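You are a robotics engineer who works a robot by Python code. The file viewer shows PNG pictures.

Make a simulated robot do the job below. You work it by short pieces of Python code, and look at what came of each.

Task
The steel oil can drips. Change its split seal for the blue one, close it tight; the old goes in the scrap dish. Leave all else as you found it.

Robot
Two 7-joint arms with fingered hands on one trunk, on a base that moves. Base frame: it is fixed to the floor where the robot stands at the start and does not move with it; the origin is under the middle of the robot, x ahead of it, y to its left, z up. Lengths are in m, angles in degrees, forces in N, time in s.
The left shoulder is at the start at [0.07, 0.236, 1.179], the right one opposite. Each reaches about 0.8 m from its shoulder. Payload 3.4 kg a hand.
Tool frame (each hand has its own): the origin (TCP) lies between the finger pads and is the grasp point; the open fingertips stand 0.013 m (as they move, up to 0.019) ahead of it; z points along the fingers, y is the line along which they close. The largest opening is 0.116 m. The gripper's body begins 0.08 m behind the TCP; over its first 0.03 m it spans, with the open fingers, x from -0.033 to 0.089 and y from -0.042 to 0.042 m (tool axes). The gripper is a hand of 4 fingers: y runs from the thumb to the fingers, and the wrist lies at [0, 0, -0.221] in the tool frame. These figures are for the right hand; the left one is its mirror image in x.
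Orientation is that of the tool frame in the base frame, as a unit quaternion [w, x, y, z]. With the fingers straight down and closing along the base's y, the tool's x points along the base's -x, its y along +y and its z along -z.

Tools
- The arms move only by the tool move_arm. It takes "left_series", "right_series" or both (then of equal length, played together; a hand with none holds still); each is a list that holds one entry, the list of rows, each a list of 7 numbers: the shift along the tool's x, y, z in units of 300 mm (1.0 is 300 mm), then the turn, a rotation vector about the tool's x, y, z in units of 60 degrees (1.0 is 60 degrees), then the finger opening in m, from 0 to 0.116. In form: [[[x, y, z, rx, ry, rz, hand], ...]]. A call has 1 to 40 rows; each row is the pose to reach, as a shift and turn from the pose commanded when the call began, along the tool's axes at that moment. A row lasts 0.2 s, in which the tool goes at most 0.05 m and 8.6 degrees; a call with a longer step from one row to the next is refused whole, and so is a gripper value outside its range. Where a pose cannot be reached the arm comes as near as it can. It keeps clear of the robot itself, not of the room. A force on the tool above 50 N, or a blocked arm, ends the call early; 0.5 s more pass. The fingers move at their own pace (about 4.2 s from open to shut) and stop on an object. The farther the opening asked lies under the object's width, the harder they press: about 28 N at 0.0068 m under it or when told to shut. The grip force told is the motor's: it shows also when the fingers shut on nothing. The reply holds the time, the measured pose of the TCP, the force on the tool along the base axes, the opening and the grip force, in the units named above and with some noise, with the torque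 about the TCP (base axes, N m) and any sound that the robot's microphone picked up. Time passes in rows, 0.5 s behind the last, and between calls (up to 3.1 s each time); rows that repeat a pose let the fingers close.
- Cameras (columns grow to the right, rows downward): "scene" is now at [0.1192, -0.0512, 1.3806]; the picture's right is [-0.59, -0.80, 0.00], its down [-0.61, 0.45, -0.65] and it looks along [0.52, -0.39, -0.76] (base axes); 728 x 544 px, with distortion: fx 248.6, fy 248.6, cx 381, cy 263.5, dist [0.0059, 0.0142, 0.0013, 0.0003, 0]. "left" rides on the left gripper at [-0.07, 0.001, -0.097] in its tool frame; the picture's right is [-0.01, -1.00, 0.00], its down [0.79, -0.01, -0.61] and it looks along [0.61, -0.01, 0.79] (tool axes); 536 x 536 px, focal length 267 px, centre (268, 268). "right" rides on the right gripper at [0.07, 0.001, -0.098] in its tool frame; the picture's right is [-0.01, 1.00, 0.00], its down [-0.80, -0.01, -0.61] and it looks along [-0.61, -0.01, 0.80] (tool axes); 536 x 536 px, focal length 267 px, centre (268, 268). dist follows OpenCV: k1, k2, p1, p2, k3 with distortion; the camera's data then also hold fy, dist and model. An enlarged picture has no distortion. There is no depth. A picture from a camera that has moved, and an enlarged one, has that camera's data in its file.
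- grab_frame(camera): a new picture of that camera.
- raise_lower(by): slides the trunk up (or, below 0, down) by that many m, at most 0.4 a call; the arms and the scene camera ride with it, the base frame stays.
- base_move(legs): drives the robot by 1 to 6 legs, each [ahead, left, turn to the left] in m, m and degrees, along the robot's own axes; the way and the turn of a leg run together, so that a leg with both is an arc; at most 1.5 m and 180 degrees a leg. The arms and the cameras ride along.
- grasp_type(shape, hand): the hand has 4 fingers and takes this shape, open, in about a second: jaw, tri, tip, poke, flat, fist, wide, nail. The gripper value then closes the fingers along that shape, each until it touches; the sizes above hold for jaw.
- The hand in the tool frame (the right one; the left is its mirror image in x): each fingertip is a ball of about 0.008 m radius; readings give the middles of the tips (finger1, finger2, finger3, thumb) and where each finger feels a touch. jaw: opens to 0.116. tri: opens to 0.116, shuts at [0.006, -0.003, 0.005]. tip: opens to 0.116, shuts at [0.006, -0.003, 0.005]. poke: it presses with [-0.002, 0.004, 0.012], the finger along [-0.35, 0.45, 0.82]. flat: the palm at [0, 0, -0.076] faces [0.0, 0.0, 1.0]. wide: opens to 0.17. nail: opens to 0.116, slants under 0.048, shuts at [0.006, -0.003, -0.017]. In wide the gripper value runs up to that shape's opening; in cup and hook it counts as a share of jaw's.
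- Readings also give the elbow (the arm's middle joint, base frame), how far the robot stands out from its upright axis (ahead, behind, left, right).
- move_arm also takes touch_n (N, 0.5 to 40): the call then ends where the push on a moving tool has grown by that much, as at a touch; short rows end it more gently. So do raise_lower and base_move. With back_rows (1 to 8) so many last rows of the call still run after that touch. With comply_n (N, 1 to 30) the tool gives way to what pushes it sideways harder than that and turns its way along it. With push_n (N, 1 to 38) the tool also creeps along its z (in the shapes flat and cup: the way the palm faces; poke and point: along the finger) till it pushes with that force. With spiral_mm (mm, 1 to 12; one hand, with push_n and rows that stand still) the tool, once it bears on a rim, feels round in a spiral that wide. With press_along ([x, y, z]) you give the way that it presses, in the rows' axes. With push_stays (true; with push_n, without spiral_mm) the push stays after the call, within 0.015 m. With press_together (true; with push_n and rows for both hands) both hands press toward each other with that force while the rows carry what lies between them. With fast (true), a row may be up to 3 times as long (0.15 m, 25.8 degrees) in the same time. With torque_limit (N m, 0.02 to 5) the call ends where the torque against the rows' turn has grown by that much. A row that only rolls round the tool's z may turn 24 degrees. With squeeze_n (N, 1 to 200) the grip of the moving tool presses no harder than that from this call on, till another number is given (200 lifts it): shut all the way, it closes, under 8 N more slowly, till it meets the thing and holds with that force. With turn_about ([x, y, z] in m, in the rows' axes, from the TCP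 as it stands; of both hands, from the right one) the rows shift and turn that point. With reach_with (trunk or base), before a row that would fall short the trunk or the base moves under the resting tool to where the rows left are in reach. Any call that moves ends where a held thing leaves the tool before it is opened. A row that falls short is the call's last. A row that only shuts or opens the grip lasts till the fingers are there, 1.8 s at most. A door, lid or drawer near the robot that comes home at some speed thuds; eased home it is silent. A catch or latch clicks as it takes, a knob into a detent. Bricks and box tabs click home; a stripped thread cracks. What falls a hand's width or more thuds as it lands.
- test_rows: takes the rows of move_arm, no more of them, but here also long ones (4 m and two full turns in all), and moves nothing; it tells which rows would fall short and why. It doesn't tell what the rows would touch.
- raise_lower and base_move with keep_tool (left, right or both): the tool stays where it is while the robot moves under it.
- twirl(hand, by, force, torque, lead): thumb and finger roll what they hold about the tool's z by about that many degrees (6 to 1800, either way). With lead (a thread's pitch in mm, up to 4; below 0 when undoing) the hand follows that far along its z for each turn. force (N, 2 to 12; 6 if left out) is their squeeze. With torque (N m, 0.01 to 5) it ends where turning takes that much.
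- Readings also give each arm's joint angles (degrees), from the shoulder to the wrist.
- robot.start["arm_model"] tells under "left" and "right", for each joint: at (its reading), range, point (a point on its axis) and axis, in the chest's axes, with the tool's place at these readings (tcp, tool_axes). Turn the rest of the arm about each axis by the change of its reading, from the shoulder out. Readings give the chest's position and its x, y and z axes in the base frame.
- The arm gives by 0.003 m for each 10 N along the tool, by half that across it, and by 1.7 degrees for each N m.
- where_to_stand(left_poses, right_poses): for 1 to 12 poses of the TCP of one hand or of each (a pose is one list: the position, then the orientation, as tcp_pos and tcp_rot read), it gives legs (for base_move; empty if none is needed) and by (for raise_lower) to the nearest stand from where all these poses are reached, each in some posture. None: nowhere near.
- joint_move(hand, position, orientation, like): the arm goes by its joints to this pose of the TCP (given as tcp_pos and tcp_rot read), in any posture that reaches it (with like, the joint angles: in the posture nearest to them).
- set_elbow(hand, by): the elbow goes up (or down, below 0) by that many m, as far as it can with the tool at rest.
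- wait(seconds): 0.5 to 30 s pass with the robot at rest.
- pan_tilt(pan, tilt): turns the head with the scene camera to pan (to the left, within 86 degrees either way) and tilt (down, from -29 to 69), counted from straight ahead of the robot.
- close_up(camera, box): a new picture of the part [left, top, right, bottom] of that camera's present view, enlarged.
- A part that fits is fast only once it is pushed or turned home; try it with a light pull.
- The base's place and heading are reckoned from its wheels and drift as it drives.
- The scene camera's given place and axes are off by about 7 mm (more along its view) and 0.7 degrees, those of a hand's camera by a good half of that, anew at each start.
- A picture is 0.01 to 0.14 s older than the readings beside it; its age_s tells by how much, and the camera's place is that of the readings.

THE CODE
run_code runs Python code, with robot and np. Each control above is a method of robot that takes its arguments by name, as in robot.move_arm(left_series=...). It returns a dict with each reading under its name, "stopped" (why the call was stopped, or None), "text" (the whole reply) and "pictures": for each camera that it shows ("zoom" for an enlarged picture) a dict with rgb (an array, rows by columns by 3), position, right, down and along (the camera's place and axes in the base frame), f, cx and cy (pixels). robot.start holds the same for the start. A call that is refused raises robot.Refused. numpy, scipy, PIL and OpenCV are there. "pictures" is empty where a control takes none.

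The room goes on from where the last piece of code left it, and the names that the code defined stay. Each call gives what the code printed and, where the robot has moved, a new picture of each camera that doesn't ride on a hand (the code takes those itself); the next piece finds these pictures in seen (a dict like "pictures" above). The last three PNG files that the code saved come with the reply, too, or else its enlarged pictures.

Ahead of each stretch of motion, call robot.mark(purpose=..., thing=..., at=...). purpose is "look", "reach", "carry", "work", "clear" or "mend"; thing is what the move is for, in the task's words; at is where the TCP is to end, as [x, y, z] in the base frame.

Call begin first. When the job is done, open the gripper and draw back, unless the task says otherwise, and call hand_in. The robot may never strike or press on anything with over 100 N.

Request:
begin()

```text
The code runs in /workdir/runs/start0.
t: 0.0
left_tcp_pos: [0.4106, -0.0232, 1.0682]
left_tcp_rot: [0.001, 0.0, 1.0, 0.001]
left_ft_force: [-0.6, -0.1, 0.9]
left_wrist_torque: [0.03, 0.04, 0.02]
left_finger_gap: 0.116
left_gripper_force: 0.1
left_shape: jaw
left_fingertips: [[-0.0188, 0.0667, 0.0047], [0.0186, 0.0661, 0.0048], [0.0195, -0.0653, 0.0054], [-0.0191, -0.0663, 0.0056]]
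left_joint angles: [92.0, 10.9, -72.6, 92.7, -87.1, 107.7, -7.4]
left_elbow: [0.3439, 0.2641, 1.1955]
right_tcp_pos: [0.2707, -0.3907, 1.0422]
right_tcp_rot: [0.0, 0.0, 1.0, 0.0]
right_ft_force: [0.7, -0.4, -0.5]
right_wrist_torque: [0.0, 0.0, -0.03]
right_finger_gap: 0.1157
right_gripper_force: 0.1
right_shape: jaw
right_fingertips: [[0.0188, 0.0655, 0.0054], [-0.0196, 0.0655, 0.005], [-0.0183, -0.0668, 0.0045], [0.019, -0.0659, 0.0047]]
right_joint angles: [40.1, 132.3, -35.5, 137.2, 120.6, -75.8, -73.3]
right_elbow: [-0.023, -0.4477, 1.3222]
trunk travel left (down, up): [-0.685, 0.255]
robot x, y, heading: [-0.0002, 0.0007, -0.2]
stands out: [0.506, 0.263, 0.322, 0.524]
chest position: [0.0006, -0.0018, 1.1792]
chest axes: [[1.0, 0.0, -0.0018], [0.0, 1.0, 0.0014], [0.0018, -0.0014, 1.0]]
head pan, tilt: [-36.4, 49.3]
at 0 s; pictures: scene
```

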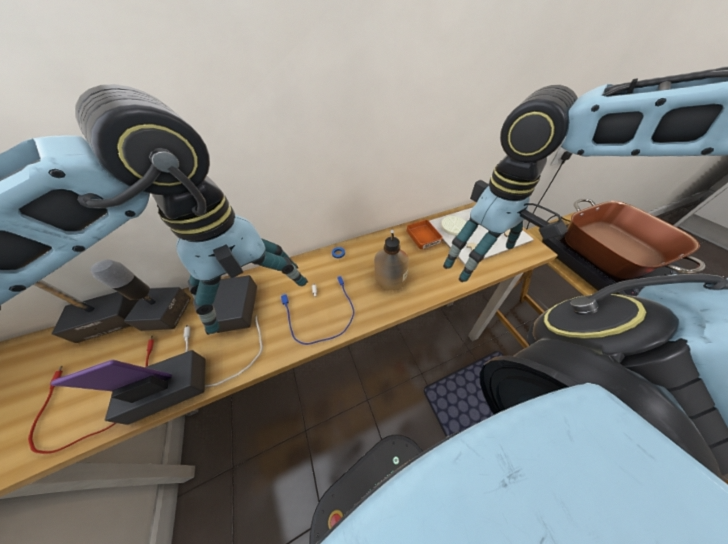

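```python
print(robot.start.keys())
print(robot.start['arm_model'])
from PIL import Image
def save(p,name):
    Image.fromarray(np.asarray(p['rgb']).astype('uint8')).save(name)
r=robot.close_up(camera='scene',box=[320,190,500,320]); print(r['text']); z1=r['pictures']['zoom']; save(z1,'a.png')
r=robot.grab_frame(camera='right'); pr=r['pictures']['right']; save(pr,'b.png')
r=robot.grab_frame(camera='left'); pl=r['pictures']['left']; save(pl,'c.png')
for p in (z1,pr,pl,robot.start['pictures']['scene']): print({k:v for k,v in p.items() if k!='rgb'}, p['rgb'].shape)
```

```text
dict_keys(['stopped', 'text', 't', 'left_tcp_pos', 'left_tcp_rot', 'left_ft_force', 'left_wrist_torque', 'left_finger_gap', 'left_gripper_force', 'left_shape', 'left_fingertips', 'left_joint angles', 'left_elbow', 'right_tcp_pos', 'right_tcp_rot', 'right_ft_force', 'right_wrist_torque', 'right_finger_gap', 'right_gripper_force', 'right_shape', 'right_fingertips', 'right_joint angles', 'right_elbow', 'trunk travel left (down, up)', 'robot x, y, heading', 'stands out', 'chest position', 'chest axes', 'head pan, tilt', 'pictures', 'arm_model'])
{'left': {'at': [92.04, 10.85, -72.56, 92.73, -87.1, 107.66, -7.37], 'range': [[-66.0, 170.0], [-23.0, 147.0], [-147.0, 147.0], [2.0, 144.0], [-164.0, 164.0], [-115.0, 115.0], [-172.0, 172.0]], 'point': [[0.0678, 0.1708, 0.0], [0.0678, 0.2377, -0.0001], [0.1484, 0.2532, 0.0029], [0.3411, 0.2624, 0.0187], [0.3812, 0.1748, 0.0498], [0.4062, -0.0202, 0.1128], [0.4064, -0.0203, 0.0578]], 'axis': [[0.0, -1.0, 0.0014], [-0.0374, 0.0014, 0.9993], [-0.9814, -0.1883, -0.0364], [0.092, -0.2956, -0.9509], [-0.1213, 0.9445, -0.3054], [0.9917, 0.1283, 0.0029], [-0.0031, 0.0017, 1.0]], 'slides': [False, False, False, False, False, False, False], 'tcp': [0.4069, -0.0205, -0.1086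], 'tool_axes': [[-1.0, -0.0001, -0.0031], [0.0, 1.0, -0.0017], [0.0031, -0.0017, -1.0]]}, 'right': {'at': [40.15, 132.33, -35.48, 137.23, 120.55, -75.81, -73.33], 'range': [[-66.0, 170.0], [-23.0, 147.0], [-147.0, 147.0], [2.0, 144.0], [-164.0, 164.0], [-115.0, 115.0], [-172.0, 172.0]], 'point': [[0.0678, -0.1676, 0.0004], [0.0678, -0.2345, 0.0005], [0.0321, -0.2951, 0.0428], [-0.0254, -0.4477, 0.1471], [0.0754, -0.4434, 0.1377], [0.2672, -0.3862, 0.0876], [0.2674, -0.3863, 0.0326]], 'axis': [[0.0, -1.0, 0.0014], [-0.7632, -0.0009, -0.6461], [-0.4351, -0.7386, 0.515], [0.054, 0.5495, 0.8338], [0.9297, 0.277, -0.2428], [0.2863, -0.9581, 0.0032], [0.0033, -0.0024, -1.0]], 'slides': [False, False, False, False, False, False, False], 'tcp': [0.268, -0.3867, -0.1338], 'tool_axes': [[-1.0, 0.0005, -0.0033], [0.0005, 1.0, -0.0024], [0.0033, -0.0024, -1.0]]}}
4.05 times; it has an f, cx and cy of its own
{'position': array([ 0.1192, -0.0512,  1.3806]), 'right': array([-0.5938, -0.8046,  0.    ]), 'down': array([-0.6112,  0.4511, -0.6504]), 'along': array([ 0.5233, -0.3862, -0.7596]), 'f': 1007.3, 'cx': 247.0, 'cy': 305.9, 'age_s': 0.031} (543, 728, 3)
{'position': array([ 0.2022, -0.3898,  1.14  ]), 'right': array([0.0106, 1.    , 0.0016]), 'down': array([ 0.7942, -0.0094,  0.6076]), 'along': array([ 0.6076, -0.0051, -0.7943]), 'f': 266.6, 'cx': 268.0, 'cy': 268.0, 'age_s': 0.048} (536, 536, 3)
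{'position': array([ 0.4793, -0.025 ,  1.165 ]), 'right': array([ 0.0104, -1.    , -0.0015]), 'down': array([-0.7944, -0.0092,  0.6073]), 'along': array([-0.6072, -0.0052, -0.7945]), 'f': 266.6, 'cx': 268.0, 'cy': 268.0, 'age_s': 0.04} (536, 536, 3)
{'position': array([ 0.1192, -0.0512,  1.3806]), 'right': array([-0.5938, -0.8046,  0.    ]), 'down': array([-0.6112,  0.4511, -0.6504]), 'along': array([ 0.5233, -0.3862, -0.7596]), 'f': 248.6, 'cx': 381.0, 'cy': 263.5, 'fy': 248.6, 'dist': array([0.0059, 0.0142, 0.0013, 0.0003, 0.    ]), 'model': 'radial', 'age_s': 0.031} (544, 728, 3)
at 0 s; pictures: a.png, b.png, c.png
```

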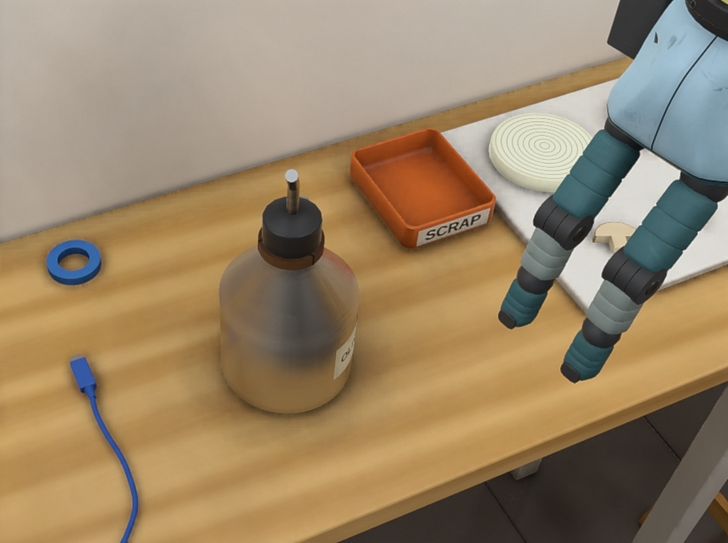

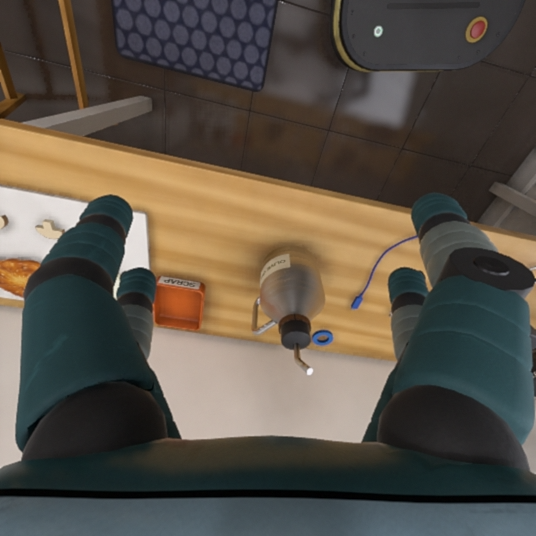

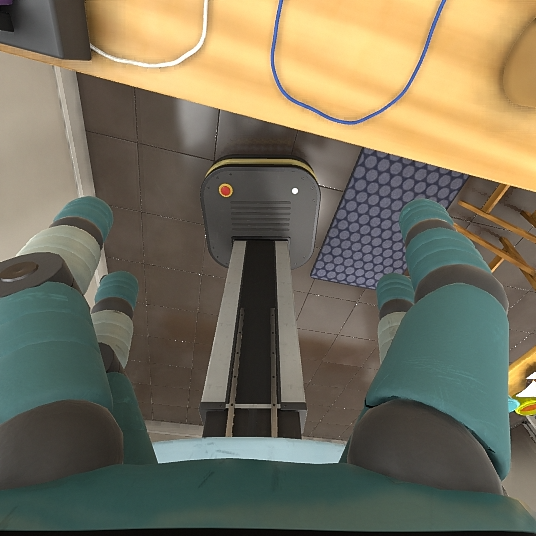

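```python
def cu(cam,box,name=None):
    r=robot.close_up(camera=cam,box=box); p=r['pictures']['zoom']
    if name: save(p,name)
    print(r['text'], p['rgb'].shape)
    return p
zs=cu('scene',[355,220,430,300],'a.png')
zr=cu('right',[225,245,355,385],'b.png')
zr2=cu('right',[255,300,345,385],'c.png')
```

```text
6.78 times; it has an f, cx and cy of its own (543, 728, 3)
3.83 times; it has an f, cx and cy of its own (536, 536, 3)
5.96 times; it has an f, cx and cy of its own (536, 536, 3)
at 0 s; pictures: a.png, b.png, c.png
```

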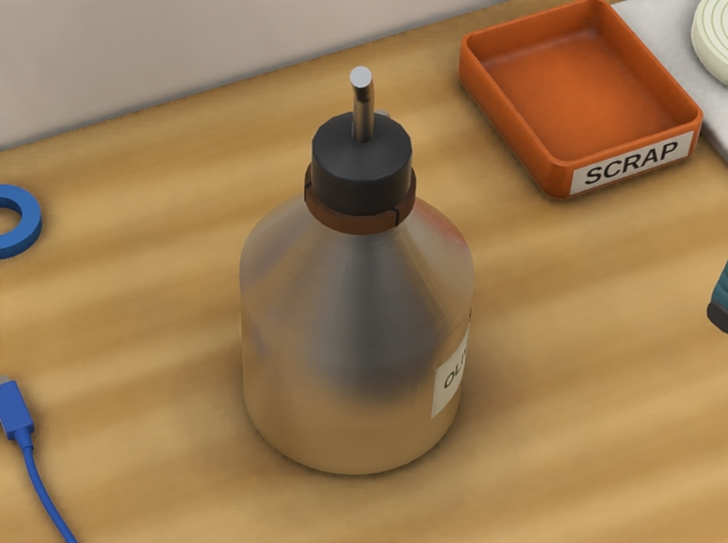

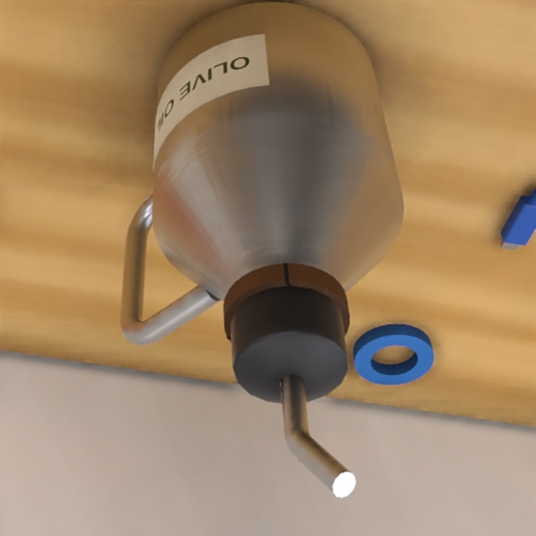

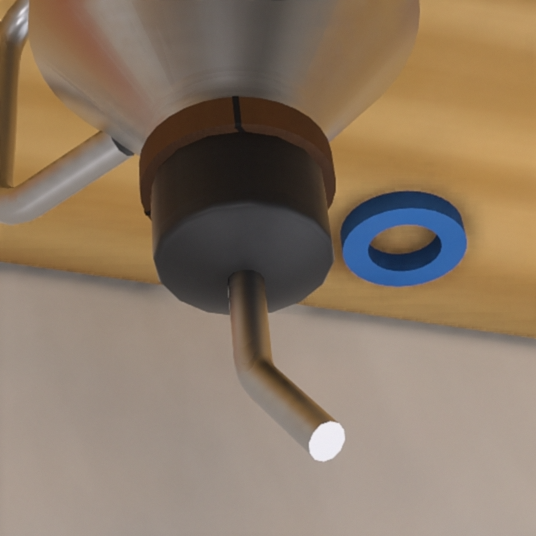

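```python
import cv2
np.set_printoptions(precision=4,suppress=True,linewidth=160)
def ray(p,u,v):
    x=(u-p['cx'])/p['f']; y=(v-p['cy'])/p.get('fy',p['f'])
    if 'dist' in p:
        K=np.array([[p['f'],0,p['cx']],[0,p['fy'],p['cy']],[0,0,1]])
        x,y=cv2.undistortPoints(np.array([[[u,v]]],float),K,np.array(p['dist'],float))[0,0]
    d=np.array(p['right'])*x+np.array(p['down'])*y+np.array(p['along']); return np.array(p['position']),d/np.linalg.norm(d)
def tri(*obs):
    A=np.zeros((3,3));b=np.zeros(3);R=[ray(*o) for o in obs]
    for o,d in R:
        M=np.eye(3)-np.outer(d,d);A+=M;b+=M@o
    P=np.linalg.solve(A,b)
    return P,[round(float(np.linalg.norm(np.cross(P-o,d))),4) for o,d in R]
def onz(p,u,v,z):
    o,d=ray(p,u,v); return o+d*(z-o[2])/d[2]
def proj(p,P):
    d=np.array(P)-p['position']; z=d@p['along']
    return np.stack([p['cx']+p['f']*(d@p['right'])/z,p['cy']+p.get('fy',p['f'])*(d@p['down'])/z],-1)
print('spout tip',tri((zs,361,77),(zr2,326.5,441)))
print('spout base',tri((zs,362.5,137),(zr2,247,281)))
print('cap top',tri((zs,362,146),(zr2,243,258)))
print('ring top',tri((z1,74,259),(zr2,404.5,247)))
print('crack top',tri((zs,398,209),(zr2,239,128)))
print('label top corner',tri((zs,436,370),(zr,269,85)))
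print('label bot corner',tri((zs,432,418),(zr,265,35)))
print('plug tip',tri((z1,78,357),(zr,511,248)))
zd=cu('right',[130,255,230,345],'a.png')
zsd=cu('scene',[400,210,450,255],'b.png')
zsr=cu('scene',[320,235,360,270],'c.png')
```

```text
spout tip (array([ 0.471 , -0.3446,  0.9728]), [0.0036, 0.0036])
spout base (array([ 0.4813, -0.355 ,  0.9292]), [0.0038, 0.0038])
cap top (array([ 0.4819, -0.3555,  0.9231]), [0.0035, 0.0035])
ring top (array([ 0.664 , -0.2759,  0.7792]), [0.0046, 0.0046])
crack top (array([ 0.4596, -0.3562,  0.9062]), [0.0035, 0.0035])
label top corner (array([ 0.4326, -0.3586,  0.831 ]), [0.004, 0.004])
label bot corner (array([ 0.4317, -0.3582,  0.7988]), [0.0041, 0.0041])
plug tip (array([ 0.5753, -0.2272,  0.7785]), [0.0054, 0.0054])
5.36 times; it has an f, cx and cy of its own (536, 536, 3)
12.05 times; it has an f, cx and cy of its own (543, 728, 3)
15.52 times; it has an f, cx and cy of its own (543, 728, 3)
at 0 s; pictures: a.png, b.png, c.png
```

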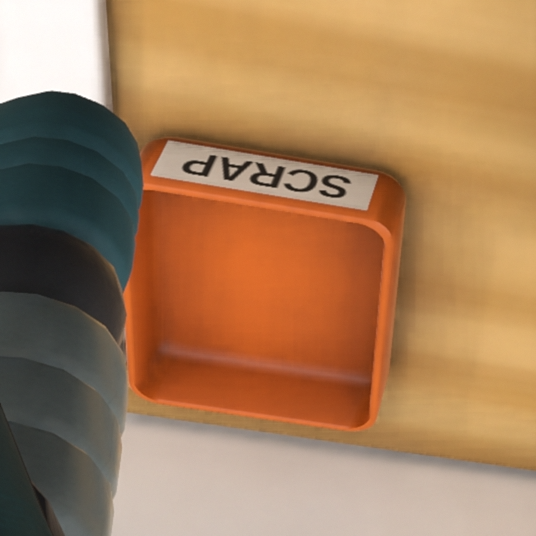

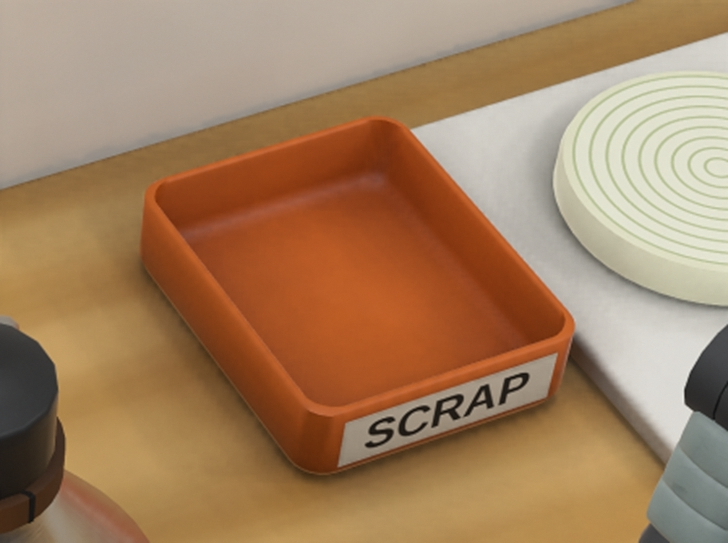

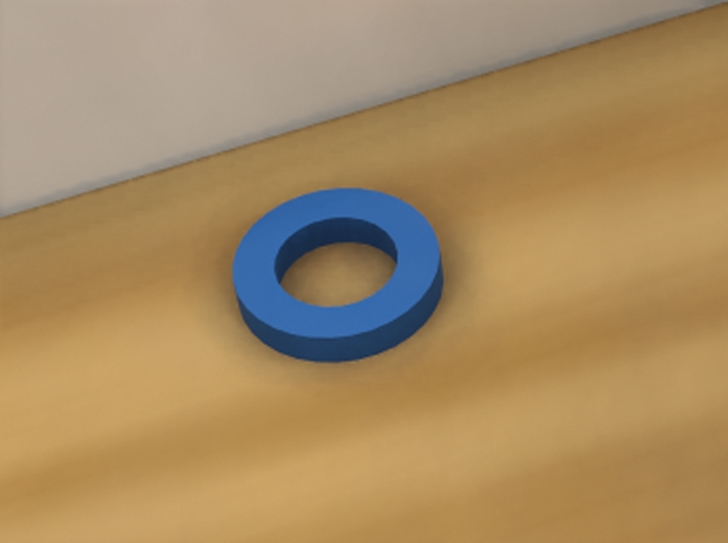

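```python
ps=robot.start['pictures']['scene']
zt=0.771
for n,(p,u,v) in dict(e1=(ps,0,494),e2=(ps,300,365),e3=(ps,555,254),e4=(pr,0,123),e5=(pr,400,211),w1=(z1,0,241),w2=(z1,620,59),w3=(ps,0,341),w4=(zr,0,350),w5=(zr,535,425),cab1=(ps,354,315),cab2=(ps,340,278),cab3=(ps,305,343),cab4=(ps,285,297),wh=(ps,314,290),box=(ps,250,325),ph=(ps,205,390),board=(z1,590,315),el=(pl,100,80),er=(pl,500,183)).items():
    print(n,onz(p,u,v,zt))
print('leg',onz(ps,472,338,0),onz(pr,150,105,0), onz(ps,190,475,0))
print('dish', tri((zsd,345,422),(zd,367,210)), tri((zsd,557,352),(zd,151,175)), tri((zsd,338,467),(zd,378,175)),tri((zsd,150,186),(zd,372,425)),tri((zsd,392,119),(zd,137,394)))
for u,v in [(233,270),(441,255),(275,268),(398,257),(345,188),(330,337)]: print(onz(zsr,u,v,0.779))
print('base',onz(pr,350,68,0.2),onz(pl,260,160,0.2), tri((pr,476,29),(pl,225.5,190.5),(ps,335,520)))
```

```text
e1 [0.5105 0.4633 0.771 ]
e2 [ 0.3976 -0.0164  0.771 ]
e3 [ 0.2305 -0.8504  0.771 ]
e4 [ 0.2563 -0.7191  0.771 ]
e5 [ 0.3792 -0.1932  0.771 ]
w1 [ 0.7208 -0.2363  0.771 ]
w2 [ 0.5795 -0.8584  0.771 ]
w3 [0.8883 0.522  0.771 ]
w4 [ 0.6699 -0.4982  0.771 ]
w5 [ 0.7455 -0.1809  0.771 ]
cab1 [ 0.4337 -0.1913  0.771 ]
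cab2 [ 0.5668 -0.2249  0.771 ]
cab3 [ 0.4405 -0.0493  0.771 ]
cab4 [ 0.6016 -0.0622  0.771 ]
wh [ 0.5739 -0.1406  0.771 ]
box [0.5731 0.0464 0.771 ]
ph [0.4741 0.1748 0.771 ]
board [ 0.3705 -0.5737  0.771 ]
el [0.462  0.1786 0.771 ]
er [ 0.342  -0.3724  0.771 ]
leg [ 0.299  -0.8403  0.    ] [ 0.3169 -0.8217  0.    ] [0.6122 0.5728 0.    ]
dish (array([ 0.5059, -0.5108,  0.7969]), [0.0027, 0.0027]) (array([ 0.4887, -0.5748,  0.7996]), [0.0022, 0.0022]) (array([ 0.5054, -0.5106,  0.7798]), [0.0029, 0.0029]) (array([ 0.6056, -0.525 ,  0.8031]), [0.0011, 0.0011]) (array([ 0.5862, -0.6036,  0.8037]), [0.002, 0.002])
[ 0.6699 -0.254   0.779 ]
[ 0.6473 -0.292   0.779 ]
[ 0.6651 -0.2615  0.779 ]
[ 0.6523 -0.2843  0.779 ]
[ 0.6769 -0.2856  0.779 ]
[ 0.6408 -0.261   0.779 ]
base [ 0.2135 -0.157   0.2   ] [0.2143 0.0015 0.2   ] (array([0.1351, 0.1167, 0.2765]), [0.005, 0.0024, 0.0038])
at 0 s; pictures: none, as the robot has not moved
```

```python
from scipy.spatial.transform import Rotation as Rot, Slerp
from scipy.optimize import least_squares
AM=robot.start['arm_model']
def fk(hand,q,full=False):
    m=AM[hand]; R=np.eye(3); t=np.zeros(3); pts=[]
    for i in range(7):
        a=np.array(m['axis'][i]);a/=np.linalg.norm(a); p=np.array(m['point'][i]); pts.append(R@p+t)
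        Ri=Rot.from_rotvec(a*np.radians(q[i]-m['at'][i])).as_matrix()
        t=R@(p-Ri@p)+t; R=R@Ri
    P=R@np.array(m['tcp'])+t; T=R@np.array(m['tool_axes']).T
    return (P,T,np.array(pts)) if full else (P,T)
def ik(hand,P,T,q0,w=0.002):
    rg=np.array(AM[hand]['range']); mid=rg.mean(1); half=(rg[:,1]-rg[:,0])/2
    def f(q):
        p,t=fk(hand,q)
        return np.r_[(p-P)*10,Rot.from_matrix(t@T.T).as_rotvec(),w*((q-mid)/half)**3*5]
    s=least_squares(f,np.clip(q0,rg[:,0]+.1,rg[:,1]-.1),bounds=(rg[:,0],rg[:,1]))
    return s.x,np.linalg.norm(s.fun[:6])
def q2R(q): return Rot.from_quat([q[1],q[2],q[3],q[0]]).as_matrix()
def R2q(R):
    x,y,z,w=Rot.from_matrix(R).as_quat(); return [float(w),float(x),float(y),float(z)]
def Rz(a): return Rot.from_euler('z',a,degrees=True).as_matrix()
Rdown=np.diag([-1.,1,-1])
def down(yaw): return Rz(yaw)@Rdown
def side(head,tilt):
    z=np.array([np.cos(np.radians(head))*np.cos(np.radians(tilt)),np.sin(np.radians(head))*np.cos(np.radians(tilt)),-np.sin(np.radians(tilt))])
    y=np.cross(z,[0,0,-1.]);y/=np.linalg.norm(y); x=np.cross(y,z); return np.c_[x,y,z]
# silhouettes -> distance of rays to vertical axis
C=np.array([0.4815,-0.355])
def sil(p,u,v,C):
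    o,d=ray(p,u,v); h=d[:2]; s=((C-o[:2])@h)/(h@h); P=o+s*d; n=np.array([-h[1],h[0]])/np.linalg.norm(h)
    return round(float((P[:2]-C)@n),4),round(float(P[2]),4)
for n,p,uv in [('body',zs,[(240,280),(474,280),(243,385),(463,390)]),('body',zr,[(153,205),(403,205),(158,100),(377,80)]),('cap',zs,[(312,150),(412,150)]),('cap',zr2,[(152,250),(333,250)]),('seal',zs,[(305,180),(417,180)]),('seal',zr2,[(140,185),(336,185)])]:
    print(n,[sil(p,u,v,C) for u,v in uv])
print('handle',tri((zs,380,120),(zr,137,332)))
for u,v in [(342,250),(467,242),(369,247),(441,245)]: print(onz(zr2,u,v,0.779))
print(onz(zs,355,474,0.771),onz(zr,262,1,0.771))
for h in ('left','right'):
    P,T,pts=fk(h,AM[h]['at'],True); print(np.linalg.norm(pts[3]-pts[1]),np.linalg.norm(pts[5]-pts[3]))
```

```text
body [(0.0488, 0.8416), (-0.0501, 0.849), (0.0489, 0.7687), (-0.0515, 0.7737)]
body [(-0.0493, 0.8528), (0.0463, 0.865), (-0.0486, 0.7865), (0.0483, 0.7889)]
cap [(0.0191, 0.9163), (-0.0199, 0.9187)]
cap [(-0.0214, 0.9244), (0.017, 0.928)]
seal [(0.0216, 0.8996), (-0.0228, 0.9025)]
seal [(-0.0234, 0.9067), (0.0199, 0.9112)]
handle (array([ 0.5362, -0.4109,  0.864 ]), [0.0033, 0.0033])
[ 0.6725 -0.2988  0.779 ]
[ 0.6686 -0.2544  0.779 ]
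[ 0.671  -0.2893  0.779 ]
[ 0.6701 -0.2635  0.779 ]
[ 0.4386 -0.3244  0.771 ] [ 0.438  -0.3583  0.771 ]
0.27505712134027727 0.3048861754819329
0.275012799702123 0.304856130002334
at 0 s; pictures: none, as the robot has not moved
```

```python
def chestT(x,y,h,z): return np.array([x,y,z]),Rz(h)
def ikw(hand,P,T,ch,q0):
    o,R=ch; return ik(hand,R.T@(np.array(P)-o),R.T@T,np.array(q0,float))
def elbow(hand,q,ch):
    return ch[0]+ch[1]@fk(hand,q,True)[2][3]
qL=AM['left']['at'];qR=AM['right']['at']
for st in [(0.10,-0.20,-12,1.179),(0.12,-0.20,-12,1.179),(0.12,-0.16,-12,1.179),(0.12,-0.20,-12,1.23)]:
    ch=chestT(*st); print(st)
    for h in (-70,-90):
        q,e=ikw('left',[0.4815,-0.355,0.815],side(h,12),ch,qL); print(' L',h,q.round(),round(e,4),elbow('left',q,ch))
    for n,P,yaw in [('can',[0.4815,-0.355,0.91],0),('can',[0.4815,-0.355,0.99],0),('can',[0.4815,-0.355,0.91],90),('ring',[0.666,-0.276,0.783],0),('dish',[0.548,-0.555,0.81],0),('rest',[0.42,-0.47,0.79],0)]:
        q,e=ikw('right',P,down(yaw),ch,qR); print(' R',n,yaw,q.round(),round(e,4),elbow('right',q,ch))
r=robot.where_to_stand(left_poses=[[0.4815,-0.355,0.815]+R2q(side(-80,12))],right_poses=[P+R2q(down(0)) for P in ([0.4815,-0.355,0.91],[0.4815,-0.355,0.99],[0.666,-0.276,0.783],[0.548,-0.555,0.81])]); print(r['text'])
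```

```text
(0.1, -0.2, -12, 1.179)
 L -70 [   7.   29.  -56.  102. -123.    4. -126.] 0.0001 [0.2835 0.118  0.9316]
 L -90 [  63.   32. -116.   92. -125.  -25.  -86.] 0.0001 [0.4491 0.0947 1.0548]
 R can 0 [-66. 147.  56. 117.  99. -56. -26.] 0.1517 [ 0.3136 -0.6169  1.2639]
 R can 0 [-66. 147.  70. 113. 106. -75. -28.] 0.0403 [ 0.3132 -0.614   1.2706]
 R can 90 [ -66.  147.   56.  117.   99.  -56. -116.] 0.1517 [ 0.3136 -0.6169  1.2639]
 R ring 0 [-66. 147.  38. 109.  76. -11. -17.] 1.7504 [ 0.3122 -0.6218  1.2567]
 R dish 0 [ 68.  47. -85.  84.  76. -77. -64.] 0.0 [ 0.2709 -0.6591  1.1045]
 R rest 0 [ 57.  57. -86. 118.  63. -78. -39.] 0.0 [ 0.2165 -0.6835  1.0888]
(0.12, -0.2, -12, 1.179)
 L -70 [   1.   28.  -53.  105. -126.    6. -128.] 0.0001 [0.2798 0.1176 0.9262]
 L -90 [  60.   34. -114.   95. -123.  -22.  -92.] 0.0001 [0.4615 0.1029 1.0463]
 R can 0 [-66. 147.  57. 120.  98. -58. -23.] 0.1079 [ 0.3336 -0.6168  1.2642]
 R can 0 [-65. 147.  71. 116. 107. -77. -25.] 0.0005 [ 0.3322 -0.6138  1.273 ]
 R can 90 [ -66.  147.   57.  120.   98.  -58. -113.] 0.1078 [ 0.3336 -0.6168  1.2642]
 R ring 0 [ 68. -21. -79.  14.  67. -75. -66.] 0.0066 [ 0.3886 -0.3703  1.0943]
 R dish 0 [ 67.  50. -85.  90.  75. -77. -62.] 0.0 [ 0.2754 -0.6697  1.1056]
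 R rest 0 [ 55.  60. -85. 122.  61. -78. -37.] 0.0 [ 0.2223 -0.6889  1.0887]
(0.12, -0.16, -12, 1.179)
 L -70 [   1.   18.  -52.   99. -131.   10. -128.] 0.0001 [0.2704 0.116  0.9122]
 L -90 [  58.   27. -112.   91. -120.  -20.  -94.] 0.0001 [0.4644 0.1111 1.0353]
 R can 0 [-63. 147.  52. 117. 102. -61. -28.] 0.0002 [ 0.3287 -0.5777  1.273 ]
 R can 0 [-54. 144.  58. 118. 112. -70. -33.] 0.0002 [ 0.3029 -0.5835  1.3055]
 R can 90 [ -63.  147.   53.  117.  102.  -61. -118.] 0.0002 [ 0.3287 -0.5782  1.2722]
 R ring 0 [ 68.  -8. -83.  31.  70. -77. -62.] 0.0003 [ 0.3949 -0.3914  1.0834]
 R dish 0 [ 66.  53. -83.  86.  77. -77. -69.] 0.0 [ 0.2641 -0.6367  1.1071]
 R rest 0 [ 51.  66. -80. 121.  63. -76. -45.] 0.0 [ 0.1965 -0.6591  1.0968]
(0.12, -0.2, -12, 1.23)
 L -70 [  16.   30.  -74.   93. -114.  -11. -128.] 0.0001 [0.3348 0.1142 0.9918]
 L -90 [  55.   28. -117.   83. -127.  -29.  -89.] 0.0001 [0.4544 0.0781 1.074 ]
 R can 0 [ 81.  34. -99. 113.  78. -80. -22.] 0.0 [ 0.3437 -0.6208  1.1893]
 R can 0 [-66. 147.  62. 118. 102. -66. -24.] 0.0567 [ 0.3336 -0.6155  1.3177]
 R can 90 [ -66.  147.   46.  121.   91.  -43. -111.] 0.238 [ 0.3331 -0.6195  1.3107]
 R ring 0 [ 62. -21. -70.  12.  55. -66. -67.] 0.0834 [ 0.3792 -0.3674  1.1234]
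 R dish 0 [ 59.  47. -81.  83.  70. -74. -64.] 0.0 [ 0.2766 -0.6566  1.1263]
 R rest 0 [ 45.  56. -82. 115.  54. -74. -40.] 0.0 [ 0.218  -0.6766  1.1088]
legs: [[0.15, -0.075, 0.0]]
by: -0.1
at 0 s; pictures: scene
```

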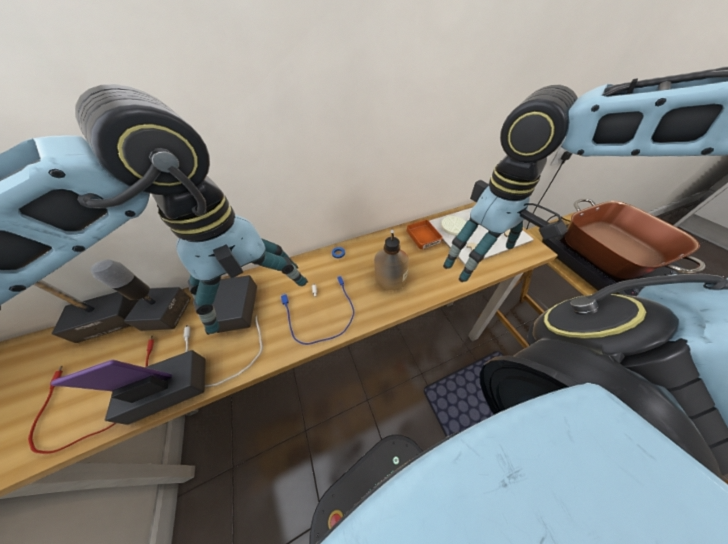

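```python
robot.mark(purpose='reach',thing='steel oil can',at=[0.41,-0.51,1.042])
r=robot.base_move(legs=[[0.14,-0.12,0]]); print(r['text']); S=r
zs2=None
p=robot.grab_frame(camera='right')['pictures']['right']; pr2=p; save(p,'a.png')
def cuat(cam,P,half,name=None):
    p=robot.grab_frame(camera=cam)['pictures'][cam]; u,v=proj(p,P)
    H,W=p['rgb'].shape[:2]; hw=half*W/H
    box=[float(max(0,u-hw)),float(max(0,v-half)),float(min(W,u+hw)),float(min(H,v+half))]
    return cu(cam,box,name)
zs2=cuat('scene',[0.4815,-0.355,0.87],50,'b.png')
zr3=cuat('right',[0.4815,-0.355,0.87],110,'c.png')
```

```text
t: 2.0
left_tcp_pos: [0.5515, -0.1429, 1.0662]
left_tcp_rot: [-0.001, -0.001, 1.0, 0.002]
left_ft_force: [-0.3, 0.3, -1.2]
left_wrist_torque: [-0.02, -0.04, 0.02]
left_finger_gap: 0.116
left_gripper_force: 0.0
left_shape: jaw
left_fingertips: [[-0.0188, 0.0667, 0.0047], [0.0186, 0.0661, 0.0048], [0.0195, -0.0653, 0.0054], [-0.0191, -0.0663, 0.0056]]
left_joint angles: [92.0, 10.8, -72.6, 92.6, -87.1, 107.7, -7.4]
left_elbow: [0.4797, 0.1412, 1.1981]
right_tcp_pos: [0.4123, -0.51, 1.0412]
right_tcp_rot: [-0.002, 0.0, 1.0, 0.002]
right_ft_force: [-0.2, 0.6, -0.9]
right_wrist_torque: [-0.02, 0.03, 0.01]
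right_finger_gap: 0.1157
right_gripper_force: 0.1
right_shape: jaw
right_fingertips: [[0.0188, 0.0655, 0.0054], [-0.0196, 0.0655, 0.005], [-0.0183, -0.0668, 0.0045], [0.019, -0.0659, 0.0047]]
right_joint angles: [40.1, 132.2, -35.5, 137.1, 120.6, -75.9, -73.4]
right_elbow: [0.1172, -0.5696, 1.3266]
trunk travel left (down, up): [-0.685, 0.255]
robot x, y, heading: [0.1397, -0.1208, 0.1]
stands out: [0.508, 0.263, 0.32, 0.526]
chest position: [0.1425, -0.122, 1.1785]
chest axes: [[1.0, 0.001, -0.0031], [-0.001, 1.0, 0.0027], [0.0031, -0.0026, 1.0]]
head pan, tilt: [-36.4, 49.3]
5.44 times; it has an f, cx and cy of its own (543, 728, 3)
2.44 times; it has an f, cx and cy of its own (536, 536, 3)
at 2 s; pictures: scene, a.png, b.png, c.png
```

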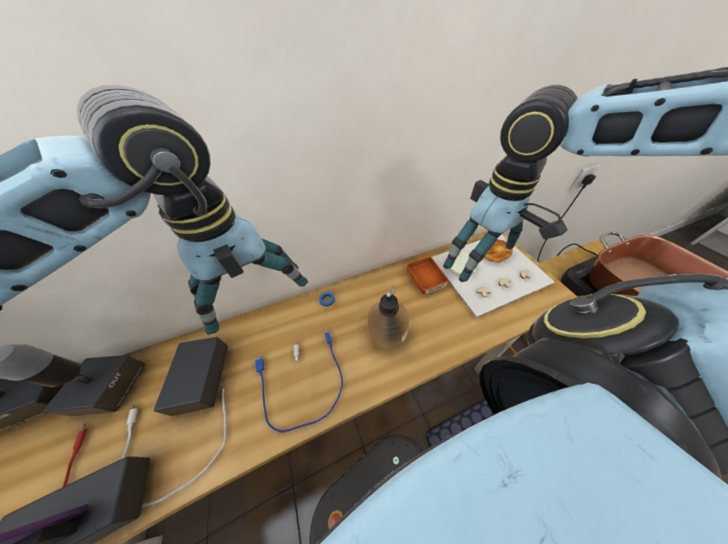

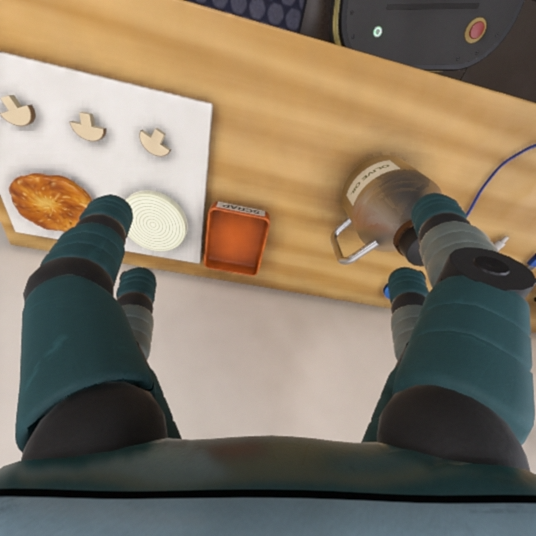

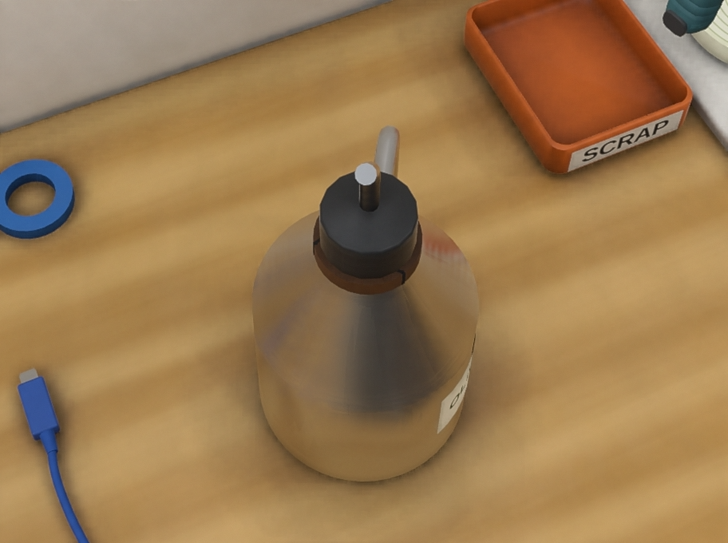

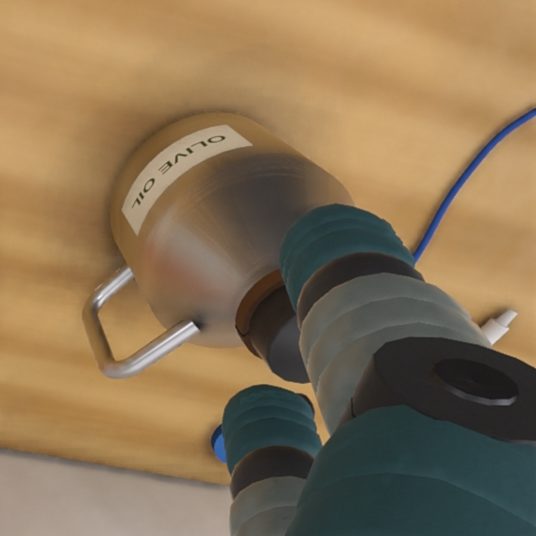

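```python
zd2=cuat('right',[0.548,-0.555,0.79],50,'a.png')
zsd2=cuat('scene',[0.548,-0.555,0.79],30,'b.png')
zsr2=cuat('scene',[0.62,-0.25,0.779],40,'c.png')
```

```text
5.36 times; it has an f, cx and cy of its own (536, 536, 3)
9.05 times; it has an f, cx and cy of its own (543, 728, 3)
6.80 times; it has an f, cx and cy of its own (543, 728, 3)
at 2 s; pictures: a.png, b.png, c.png
```

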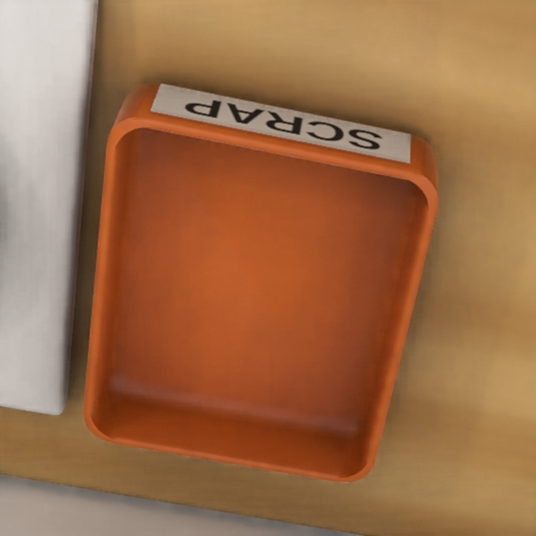

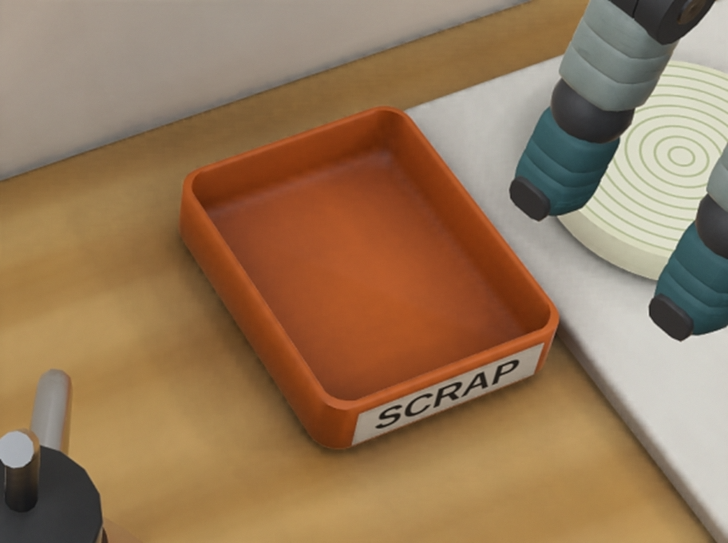

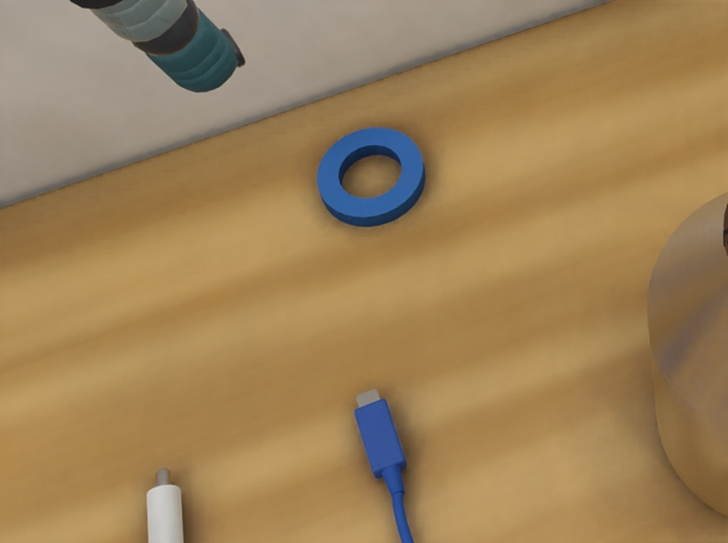

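```python
def corr(p,x):
    q=dict(p); B=np.c_[p['right'],p['down'],p['along']]
    B2=B@Rot.from_rotvec(x[3:6]).as_matrix()
    q['position']=np.array(p['position'])+B@x[:3]; q['right'],q['down'],q['along']=B2.T; return q
def shift(p,x):
    q=dict(p); R=Rot.from_rotvec([0,0,x[2]]).as_matrix()
    q['position']=R@p['position']+[x[0],x[1],0]
    for k in('right','down','along'): q[k]=R@p[k]
    return q
OBS={
'tip':[('s',0,zs,361,77),('r',0,zr2,326.5,441),('s',1,zs2,365.5,174)],
'cap':[('s',0,zs,362,146),('r',0,zr2,243,258),('s',1,zs2,368.5,211)],
'ring':[('s',0,zsr,336.5,262),('r',0,zr2,404.5,247),('s',1,zsr2,370.5,172)],
'crack':[('s',0,zs,398,209),('r',0,zr2,238,123),('s',1,zs2,404,275)],
'lt':[('s',0,zs,436,370),('r',0,zr,269,85),('s',1,zs2,442,399),('r',1,zr3,253,145)],
'lb':[('s',0,zs,432,418),('r',0,zr,265,35),('s',1,zs2,437,433),('r',1,zr3,227,125)],
'plug':[('s',0,z1,78,356),('r',0,zr,511,248),('s',1,zsr2,367,391)],
'd1':[('s',0,zsd,345,422),('r',0,zd,367,210),('s',1,zsd2,358,414),('r',1,zd2,410,163)],
'd2':[('s',0,zsd,557,352),('r',0,zd,151,175),('s',1,zsd2,544,343),('r',1,zd2,151,111)],
'd3':[('s',0,zsd,338,467),('r',0,zd,378,175),('s',1,zsd2,352,445),('r',1,zd2,411,134)],
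'd4':[('s',0,zsd,548,397),('r',0,zd,167,141),('s',1,zsd2,534,375),('r',1,zd2,160,84)],
}
def bundle(OBS):
    names=list(OBS); P0=np.array([tri(*[o[2:] for o in OBS[n]])[0] for n in names])
    idx={'s':0,'r':6,'l':12}
    def f(x):
        res=[]
        for i,n in enumerate(names):
            P=x[21+3*i:24+3*i]
            for c,st,p,u,v in OBS[n]:
                q=corr(p,x[idx[c]:idx[c]+6])
                if st==0:q=shift(q,x[18:21])
                o,d=ray(q,u,v); res+=list(np.cross(P-o,d)/(0.0004+0.001*np.linalg.norm(P-o)))
        sg=np.r_[.004,.004,.007,[.007]*3,[.0025]*3,[.004]*3,[.0025]*3,[.004]*3,.003,.003,.006]
        return np.r_[res,x[:21]/sg]
    s=least_squares(f,np.r_[np.zeros(21),P0.ravel()]); x=s.x
    cov=np.linalg.inv(s.jac.T@s.jac); sd=np.sqrt(np.diag(cov))
    print('cost',s.cost,'\n',x[:6],x[6:12],x[12:18],x[18:21])
    out={n:x[21+3*i:24+3*i] for i,n in enumerate(names)}
    for i,n in enumerate(names): print(n,out[n],sd[21+3*i:24+3*i])
    return {c:x[i:i+6] for c,i in idx.items()},out
CAL,PT=bundle(OBS)
q=corr(zs2,CAL['s']);C=PT['cap'][:2]
print([sil(q,u,v,C) for u,v in [(252,310),(480,310),(259,390),(319,215),(418,215),(313,243),(423,243)]])
```

```text
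cost 5.152560059374354 
 [-0.0001 -0.0043  0.0002  0.0012 -0.0056  0.0064] [ 0.0007 -0.0015  0.0002  0.0006 -0.0022 -0.0033] [-0. -0.  0. -0.  0. -0.] [-0.      0.0007 -0.0006]
tip [ 0.4756 -0.3444  0.9712] [0.0029 0.0027 0.0034]
cap [ 0.4871 -0.3555  0.9206] [0.003  0.0027 0.0039]
ring [ 0.6729 -0.2753  0.7744] [0.0051 0.0035 0.0059]
crack [ 0.4642 -0.3562  0.9024] [0.0029 0.0027 0.0041]
lt [ 0.4371 -0.3588  0.828 ] [0.0028 0.0028 0.0046]
lb [ 0.4371 -0.3585  0.7942] [0.0028 0.0028 0.005 ]
plug [ 0.584  -0.2262  0.7738] [0.0042 0.0038 0.0057]
d1 [ 0.5149 -0.515   0.7884] [0.0034 0.0028 0.0053]
d2 [ 0.4996 -0.5826  0.7881] [0.0034 0.0032 0.0056]
d3 [ 0.5146 -0.5149  0.7711] [0.0034 0.0029 0.0055]
d4 [ 0.4995 -0.5829  0.7704] [0.0034 0.0032 0.0058]
[(0.0501, 0.8504), (-0.0497, 0.8577), (0.0507, 0.7706), (0.0197, 0.918), (-0.0198, 0.9206), (0.0225, 0.8969), (-0.0227, 0.9)]
at 2 s; pictures: none, as the robot has not moved
```

```python
from scipy.interpolate import PchipInterpolator
def pose(h,s=None):
    s=s or S; return np.array(s[h+'_tcp_pos']),q2R(s[h+'_tcp_rot'])
def rowsto(h,wps,n=None,vmax=0.04,wmax=7.8,start=None,g0=None):
    P0,R0=start or pose(h); g0=min(0.116,max(0,S[h+'_finger_gap'])) if g0 is None else g0
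    Ps=[P0]+[np.array(w[0],float) for w in wps]; Rs=[R0]+[w[1] for w in wps]; G=[g0]+[w[2] for w in wps]
    d=[max(np.linalg.norm(Ps[i+1]-Ps[i])/vmax,np.degrees(Rot.from_matrix(Rs[i].T@Rs[i+1]).magnitude())/wmax,0.3) for i in range(len(wps))]
    t=np.r_[0,np.cumsum(d)]; fp=PchipInterpolator(t,np.array(Ps)); fr=Slerp(t,Rot.from_matrix(np.array(Rs)))
    N=n or max(2,int(np.ceil(t[-1])))
    while True:
        w=np.minimum(1,np.minimum(np.arange(1,N+1),np.arange(N,0,-1))/2.5); s=np.minimum(np.cumsum(w)/w.sum()*t[-1],t[-1])
        PP=np.vstack([P0,fp(s)]); RR=fr(np.r_[0,s])
        ok=np.linalg.norm(np.diff(PP,axis=0),axis=1).max()<min(0.049,vmax*1.2) and np.degrees((RR[:-1].inv()*RR[1:]).magnitude()).max()<8.4
        if ok or n: break
        N+=1
    return [[float(x) for x in np.r_[R0.T@(PP[i+1]-P0)/0.3,np.degrees(Rot.from_matrix(R0.T@RR[i+1].as_matrix()).as_rotvec())/60,np.interp(s[i],t,G)]] for i in range(N)]
def yawof(R): return (np.degrees(np.arctan2(-R[1,0],-R[0,0])))
def show(r,hs=('left','right')):
    print('t',r['t'],'stopped:',r['stopped'])
    for h in hs:
        P,R=pose(h,r); print(h,P,'z',R[:,2],'yaw',round(yawof(R),1),'F',r[h+'_ft_force'],'T',r[h+'_wrist_torque'],'gap',r[h+'_finger_gap'],'grip',r[h+'_gripper_force'],'\n   q',r[h+'_joint angles'],'tips',r[h+'_fingertips'])
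    known=set(robot.start.keys())
    for l in r['text'].split('\n'):
        if l.split(':')[0] not in known: print('  >>',l)
def mv(left=None,right=None,quiet=False,**k):
    global S
    if left is not None:k['left_series']=[left]
    if right is not None:k['right_series']=[right]
    S=robot.move_arm(**k)
    if not quiet: show(S)
    return S
CAN=np.array([0.487,-0.3555]); RL=side(-78,12); GL=np.r_[CAN,0.812]
preL=GL-RL[:,2]*0.10
Lrows=rowsto('left',[(preL,RL,0.116)]); print(len(Lrows))
Rrows=rowsto('right',[(np.r_[CAN,1.01],down(-136),0.07)]); print(len(Rrows))
Lrows=rowsto('left',[(preL,RL,0.116)],n=len(Rrows))
print(robot.test_rows(left_series=[Lrows],right_series=[Rrows])['text'])
ch=(np.array(S['chest position']),np.eye(3))
for z in (1.01,0.915):
    print(ikw('right',np.r_[CAN,z],down(-136),ch,[81,34,-99,113,78,-80,100]))
print(ikw('left',GL,RL,ch,qL))
```

```text
15
18
every row is in reach
left fingertips at the last pose, as now bent (base frame): [[0.531, -0.254, 0.853], [0.529, -0.246, 0.816], [0.4, -0.273, 0.816], [0.401, -0.281, 0.853]]
right fingertips at the last pose, as now bent (base frame): [[0.545, -0.387, 1.007], [0.517, -0.414, 1.007], [0.426, -0.319, 1.006], [0.453, -0.292, 1.006]]
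(array([103.2673,  72.1733, -92.7756, 133.5154,  99.872 , -94.3207, 107.6311]), np.float64(9.169493636468384e-05))
(array([ 78.4718,  72.3749, -87.1898, 133.8928,  81.9382, -86.5113, 107.6798]), np.float64(0.00010236463746783042))
(array([  36.3868,   10.301 ,  -90.7848,   82.2459, -112.0616,   -3.2631, -119.7385]), np.float64(2.973741929396136e-05))
at 2 s; pictures: scene
```

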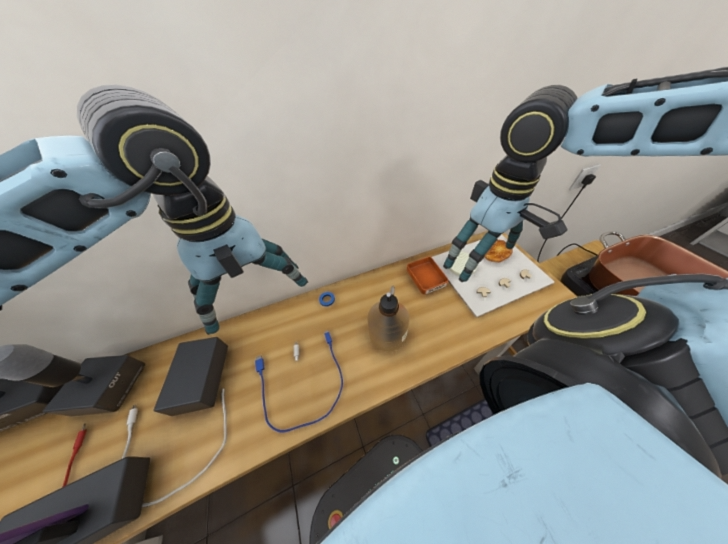

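```python
P0,R0=pose('right')
Rrows=rowsto('right',[(np.r_[CAN,1.005],down(-178),0.065)])
Lrows=rowsto('left',[(preL,RL,0.116)],n=len(Rrows))
t=robot.test_rows(left_series=[Lrows],right_series=[Rrows])['text']; print(t)
if t.startswith('every'):
    robot.mark(purpose='reach',thing='steel oil can',at=[float(x) for x in GL])
    mv(left=Lrows,right=Rrows)
    print(S['left_elbow'],S['right_elbow'],S['chest position'])
    pl3=robot.grab_frame(camera='left')['pictures']['left']; save(pl3,'a.png')
    pr3=robot.grab_frame(camera='right')['pictures']['right']; save(pr3,'b.png')
    zr4=cuat('right',np.r_[CAN,0.93],80,'c.png')
```

```text
every row is in reach
left fingertips at the last pose, as now bent (base frame): [[0.531, -0.254, 0.853], [0.529, -0.246, 0.816], [0.4, -0.273, 0.816], [0.401, -0.281, 0.853]]
right fingertips at the last pose, as now bent (base frame): [[0.506, -0.418, 1.002], [0.468, -0.42, 1.002], [0.464, -0.288, 1.001], [0.502, -0.287, 1.002]]
t 7.7 stopped: None
left [ 0.4654 -0.2583  0.8348] z [ 0.2036 -0.9563 -0.2098] yaw -78.6 F [-0.5, 1.0, -1.5] T [-0.01, 0.03, 0.0] gap 0.116 grip 0.1 
   q [31.7, 31.5, -86.3, 104.8, -159.9, -0.3, -75.8] tips [[-0.0188, 0.0667, 0.0047], [0.0186, 0.0661, 0.0048], [0.0195, -0.0653, 0.0054], [-0.0191, -0.0663, 0.0056]]
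right [ 0.4868 -0.3532  1.0069] z [ 0.004  -0.0019 -1.    ] yaw -177.9 F [-0.2, 0.3, -0.7] T [0.01, 0.0, 0.0] gap 0.0653 grip 0.2 
   q [-15.2, 134.0, 19.4, 134.6, 121.7, -61.1, 138.0] tips [[0.019, 0.0398, 0.0052], [-0.019, 0.0407, 0.0055], [-0.0198, -0.0397, 0.0054], [0.0191, -0.0402, 0.0046]]
  >> left joints allow a turn about the tool's z of: [100.0, -360.0]
  >> right joints allow a turn about the tool's z of: [40.0, -320.0]
[0.3441, 0.2371, 0.9684] [0.2859, -0.5431, 1.3647] [0.1404, -0.1198, 1.1786]
3.35 times; it has an f, cx and cy of its own (536, 536, 3)
at 8 s; pictures: scene, a.png, b.png, c.png
```

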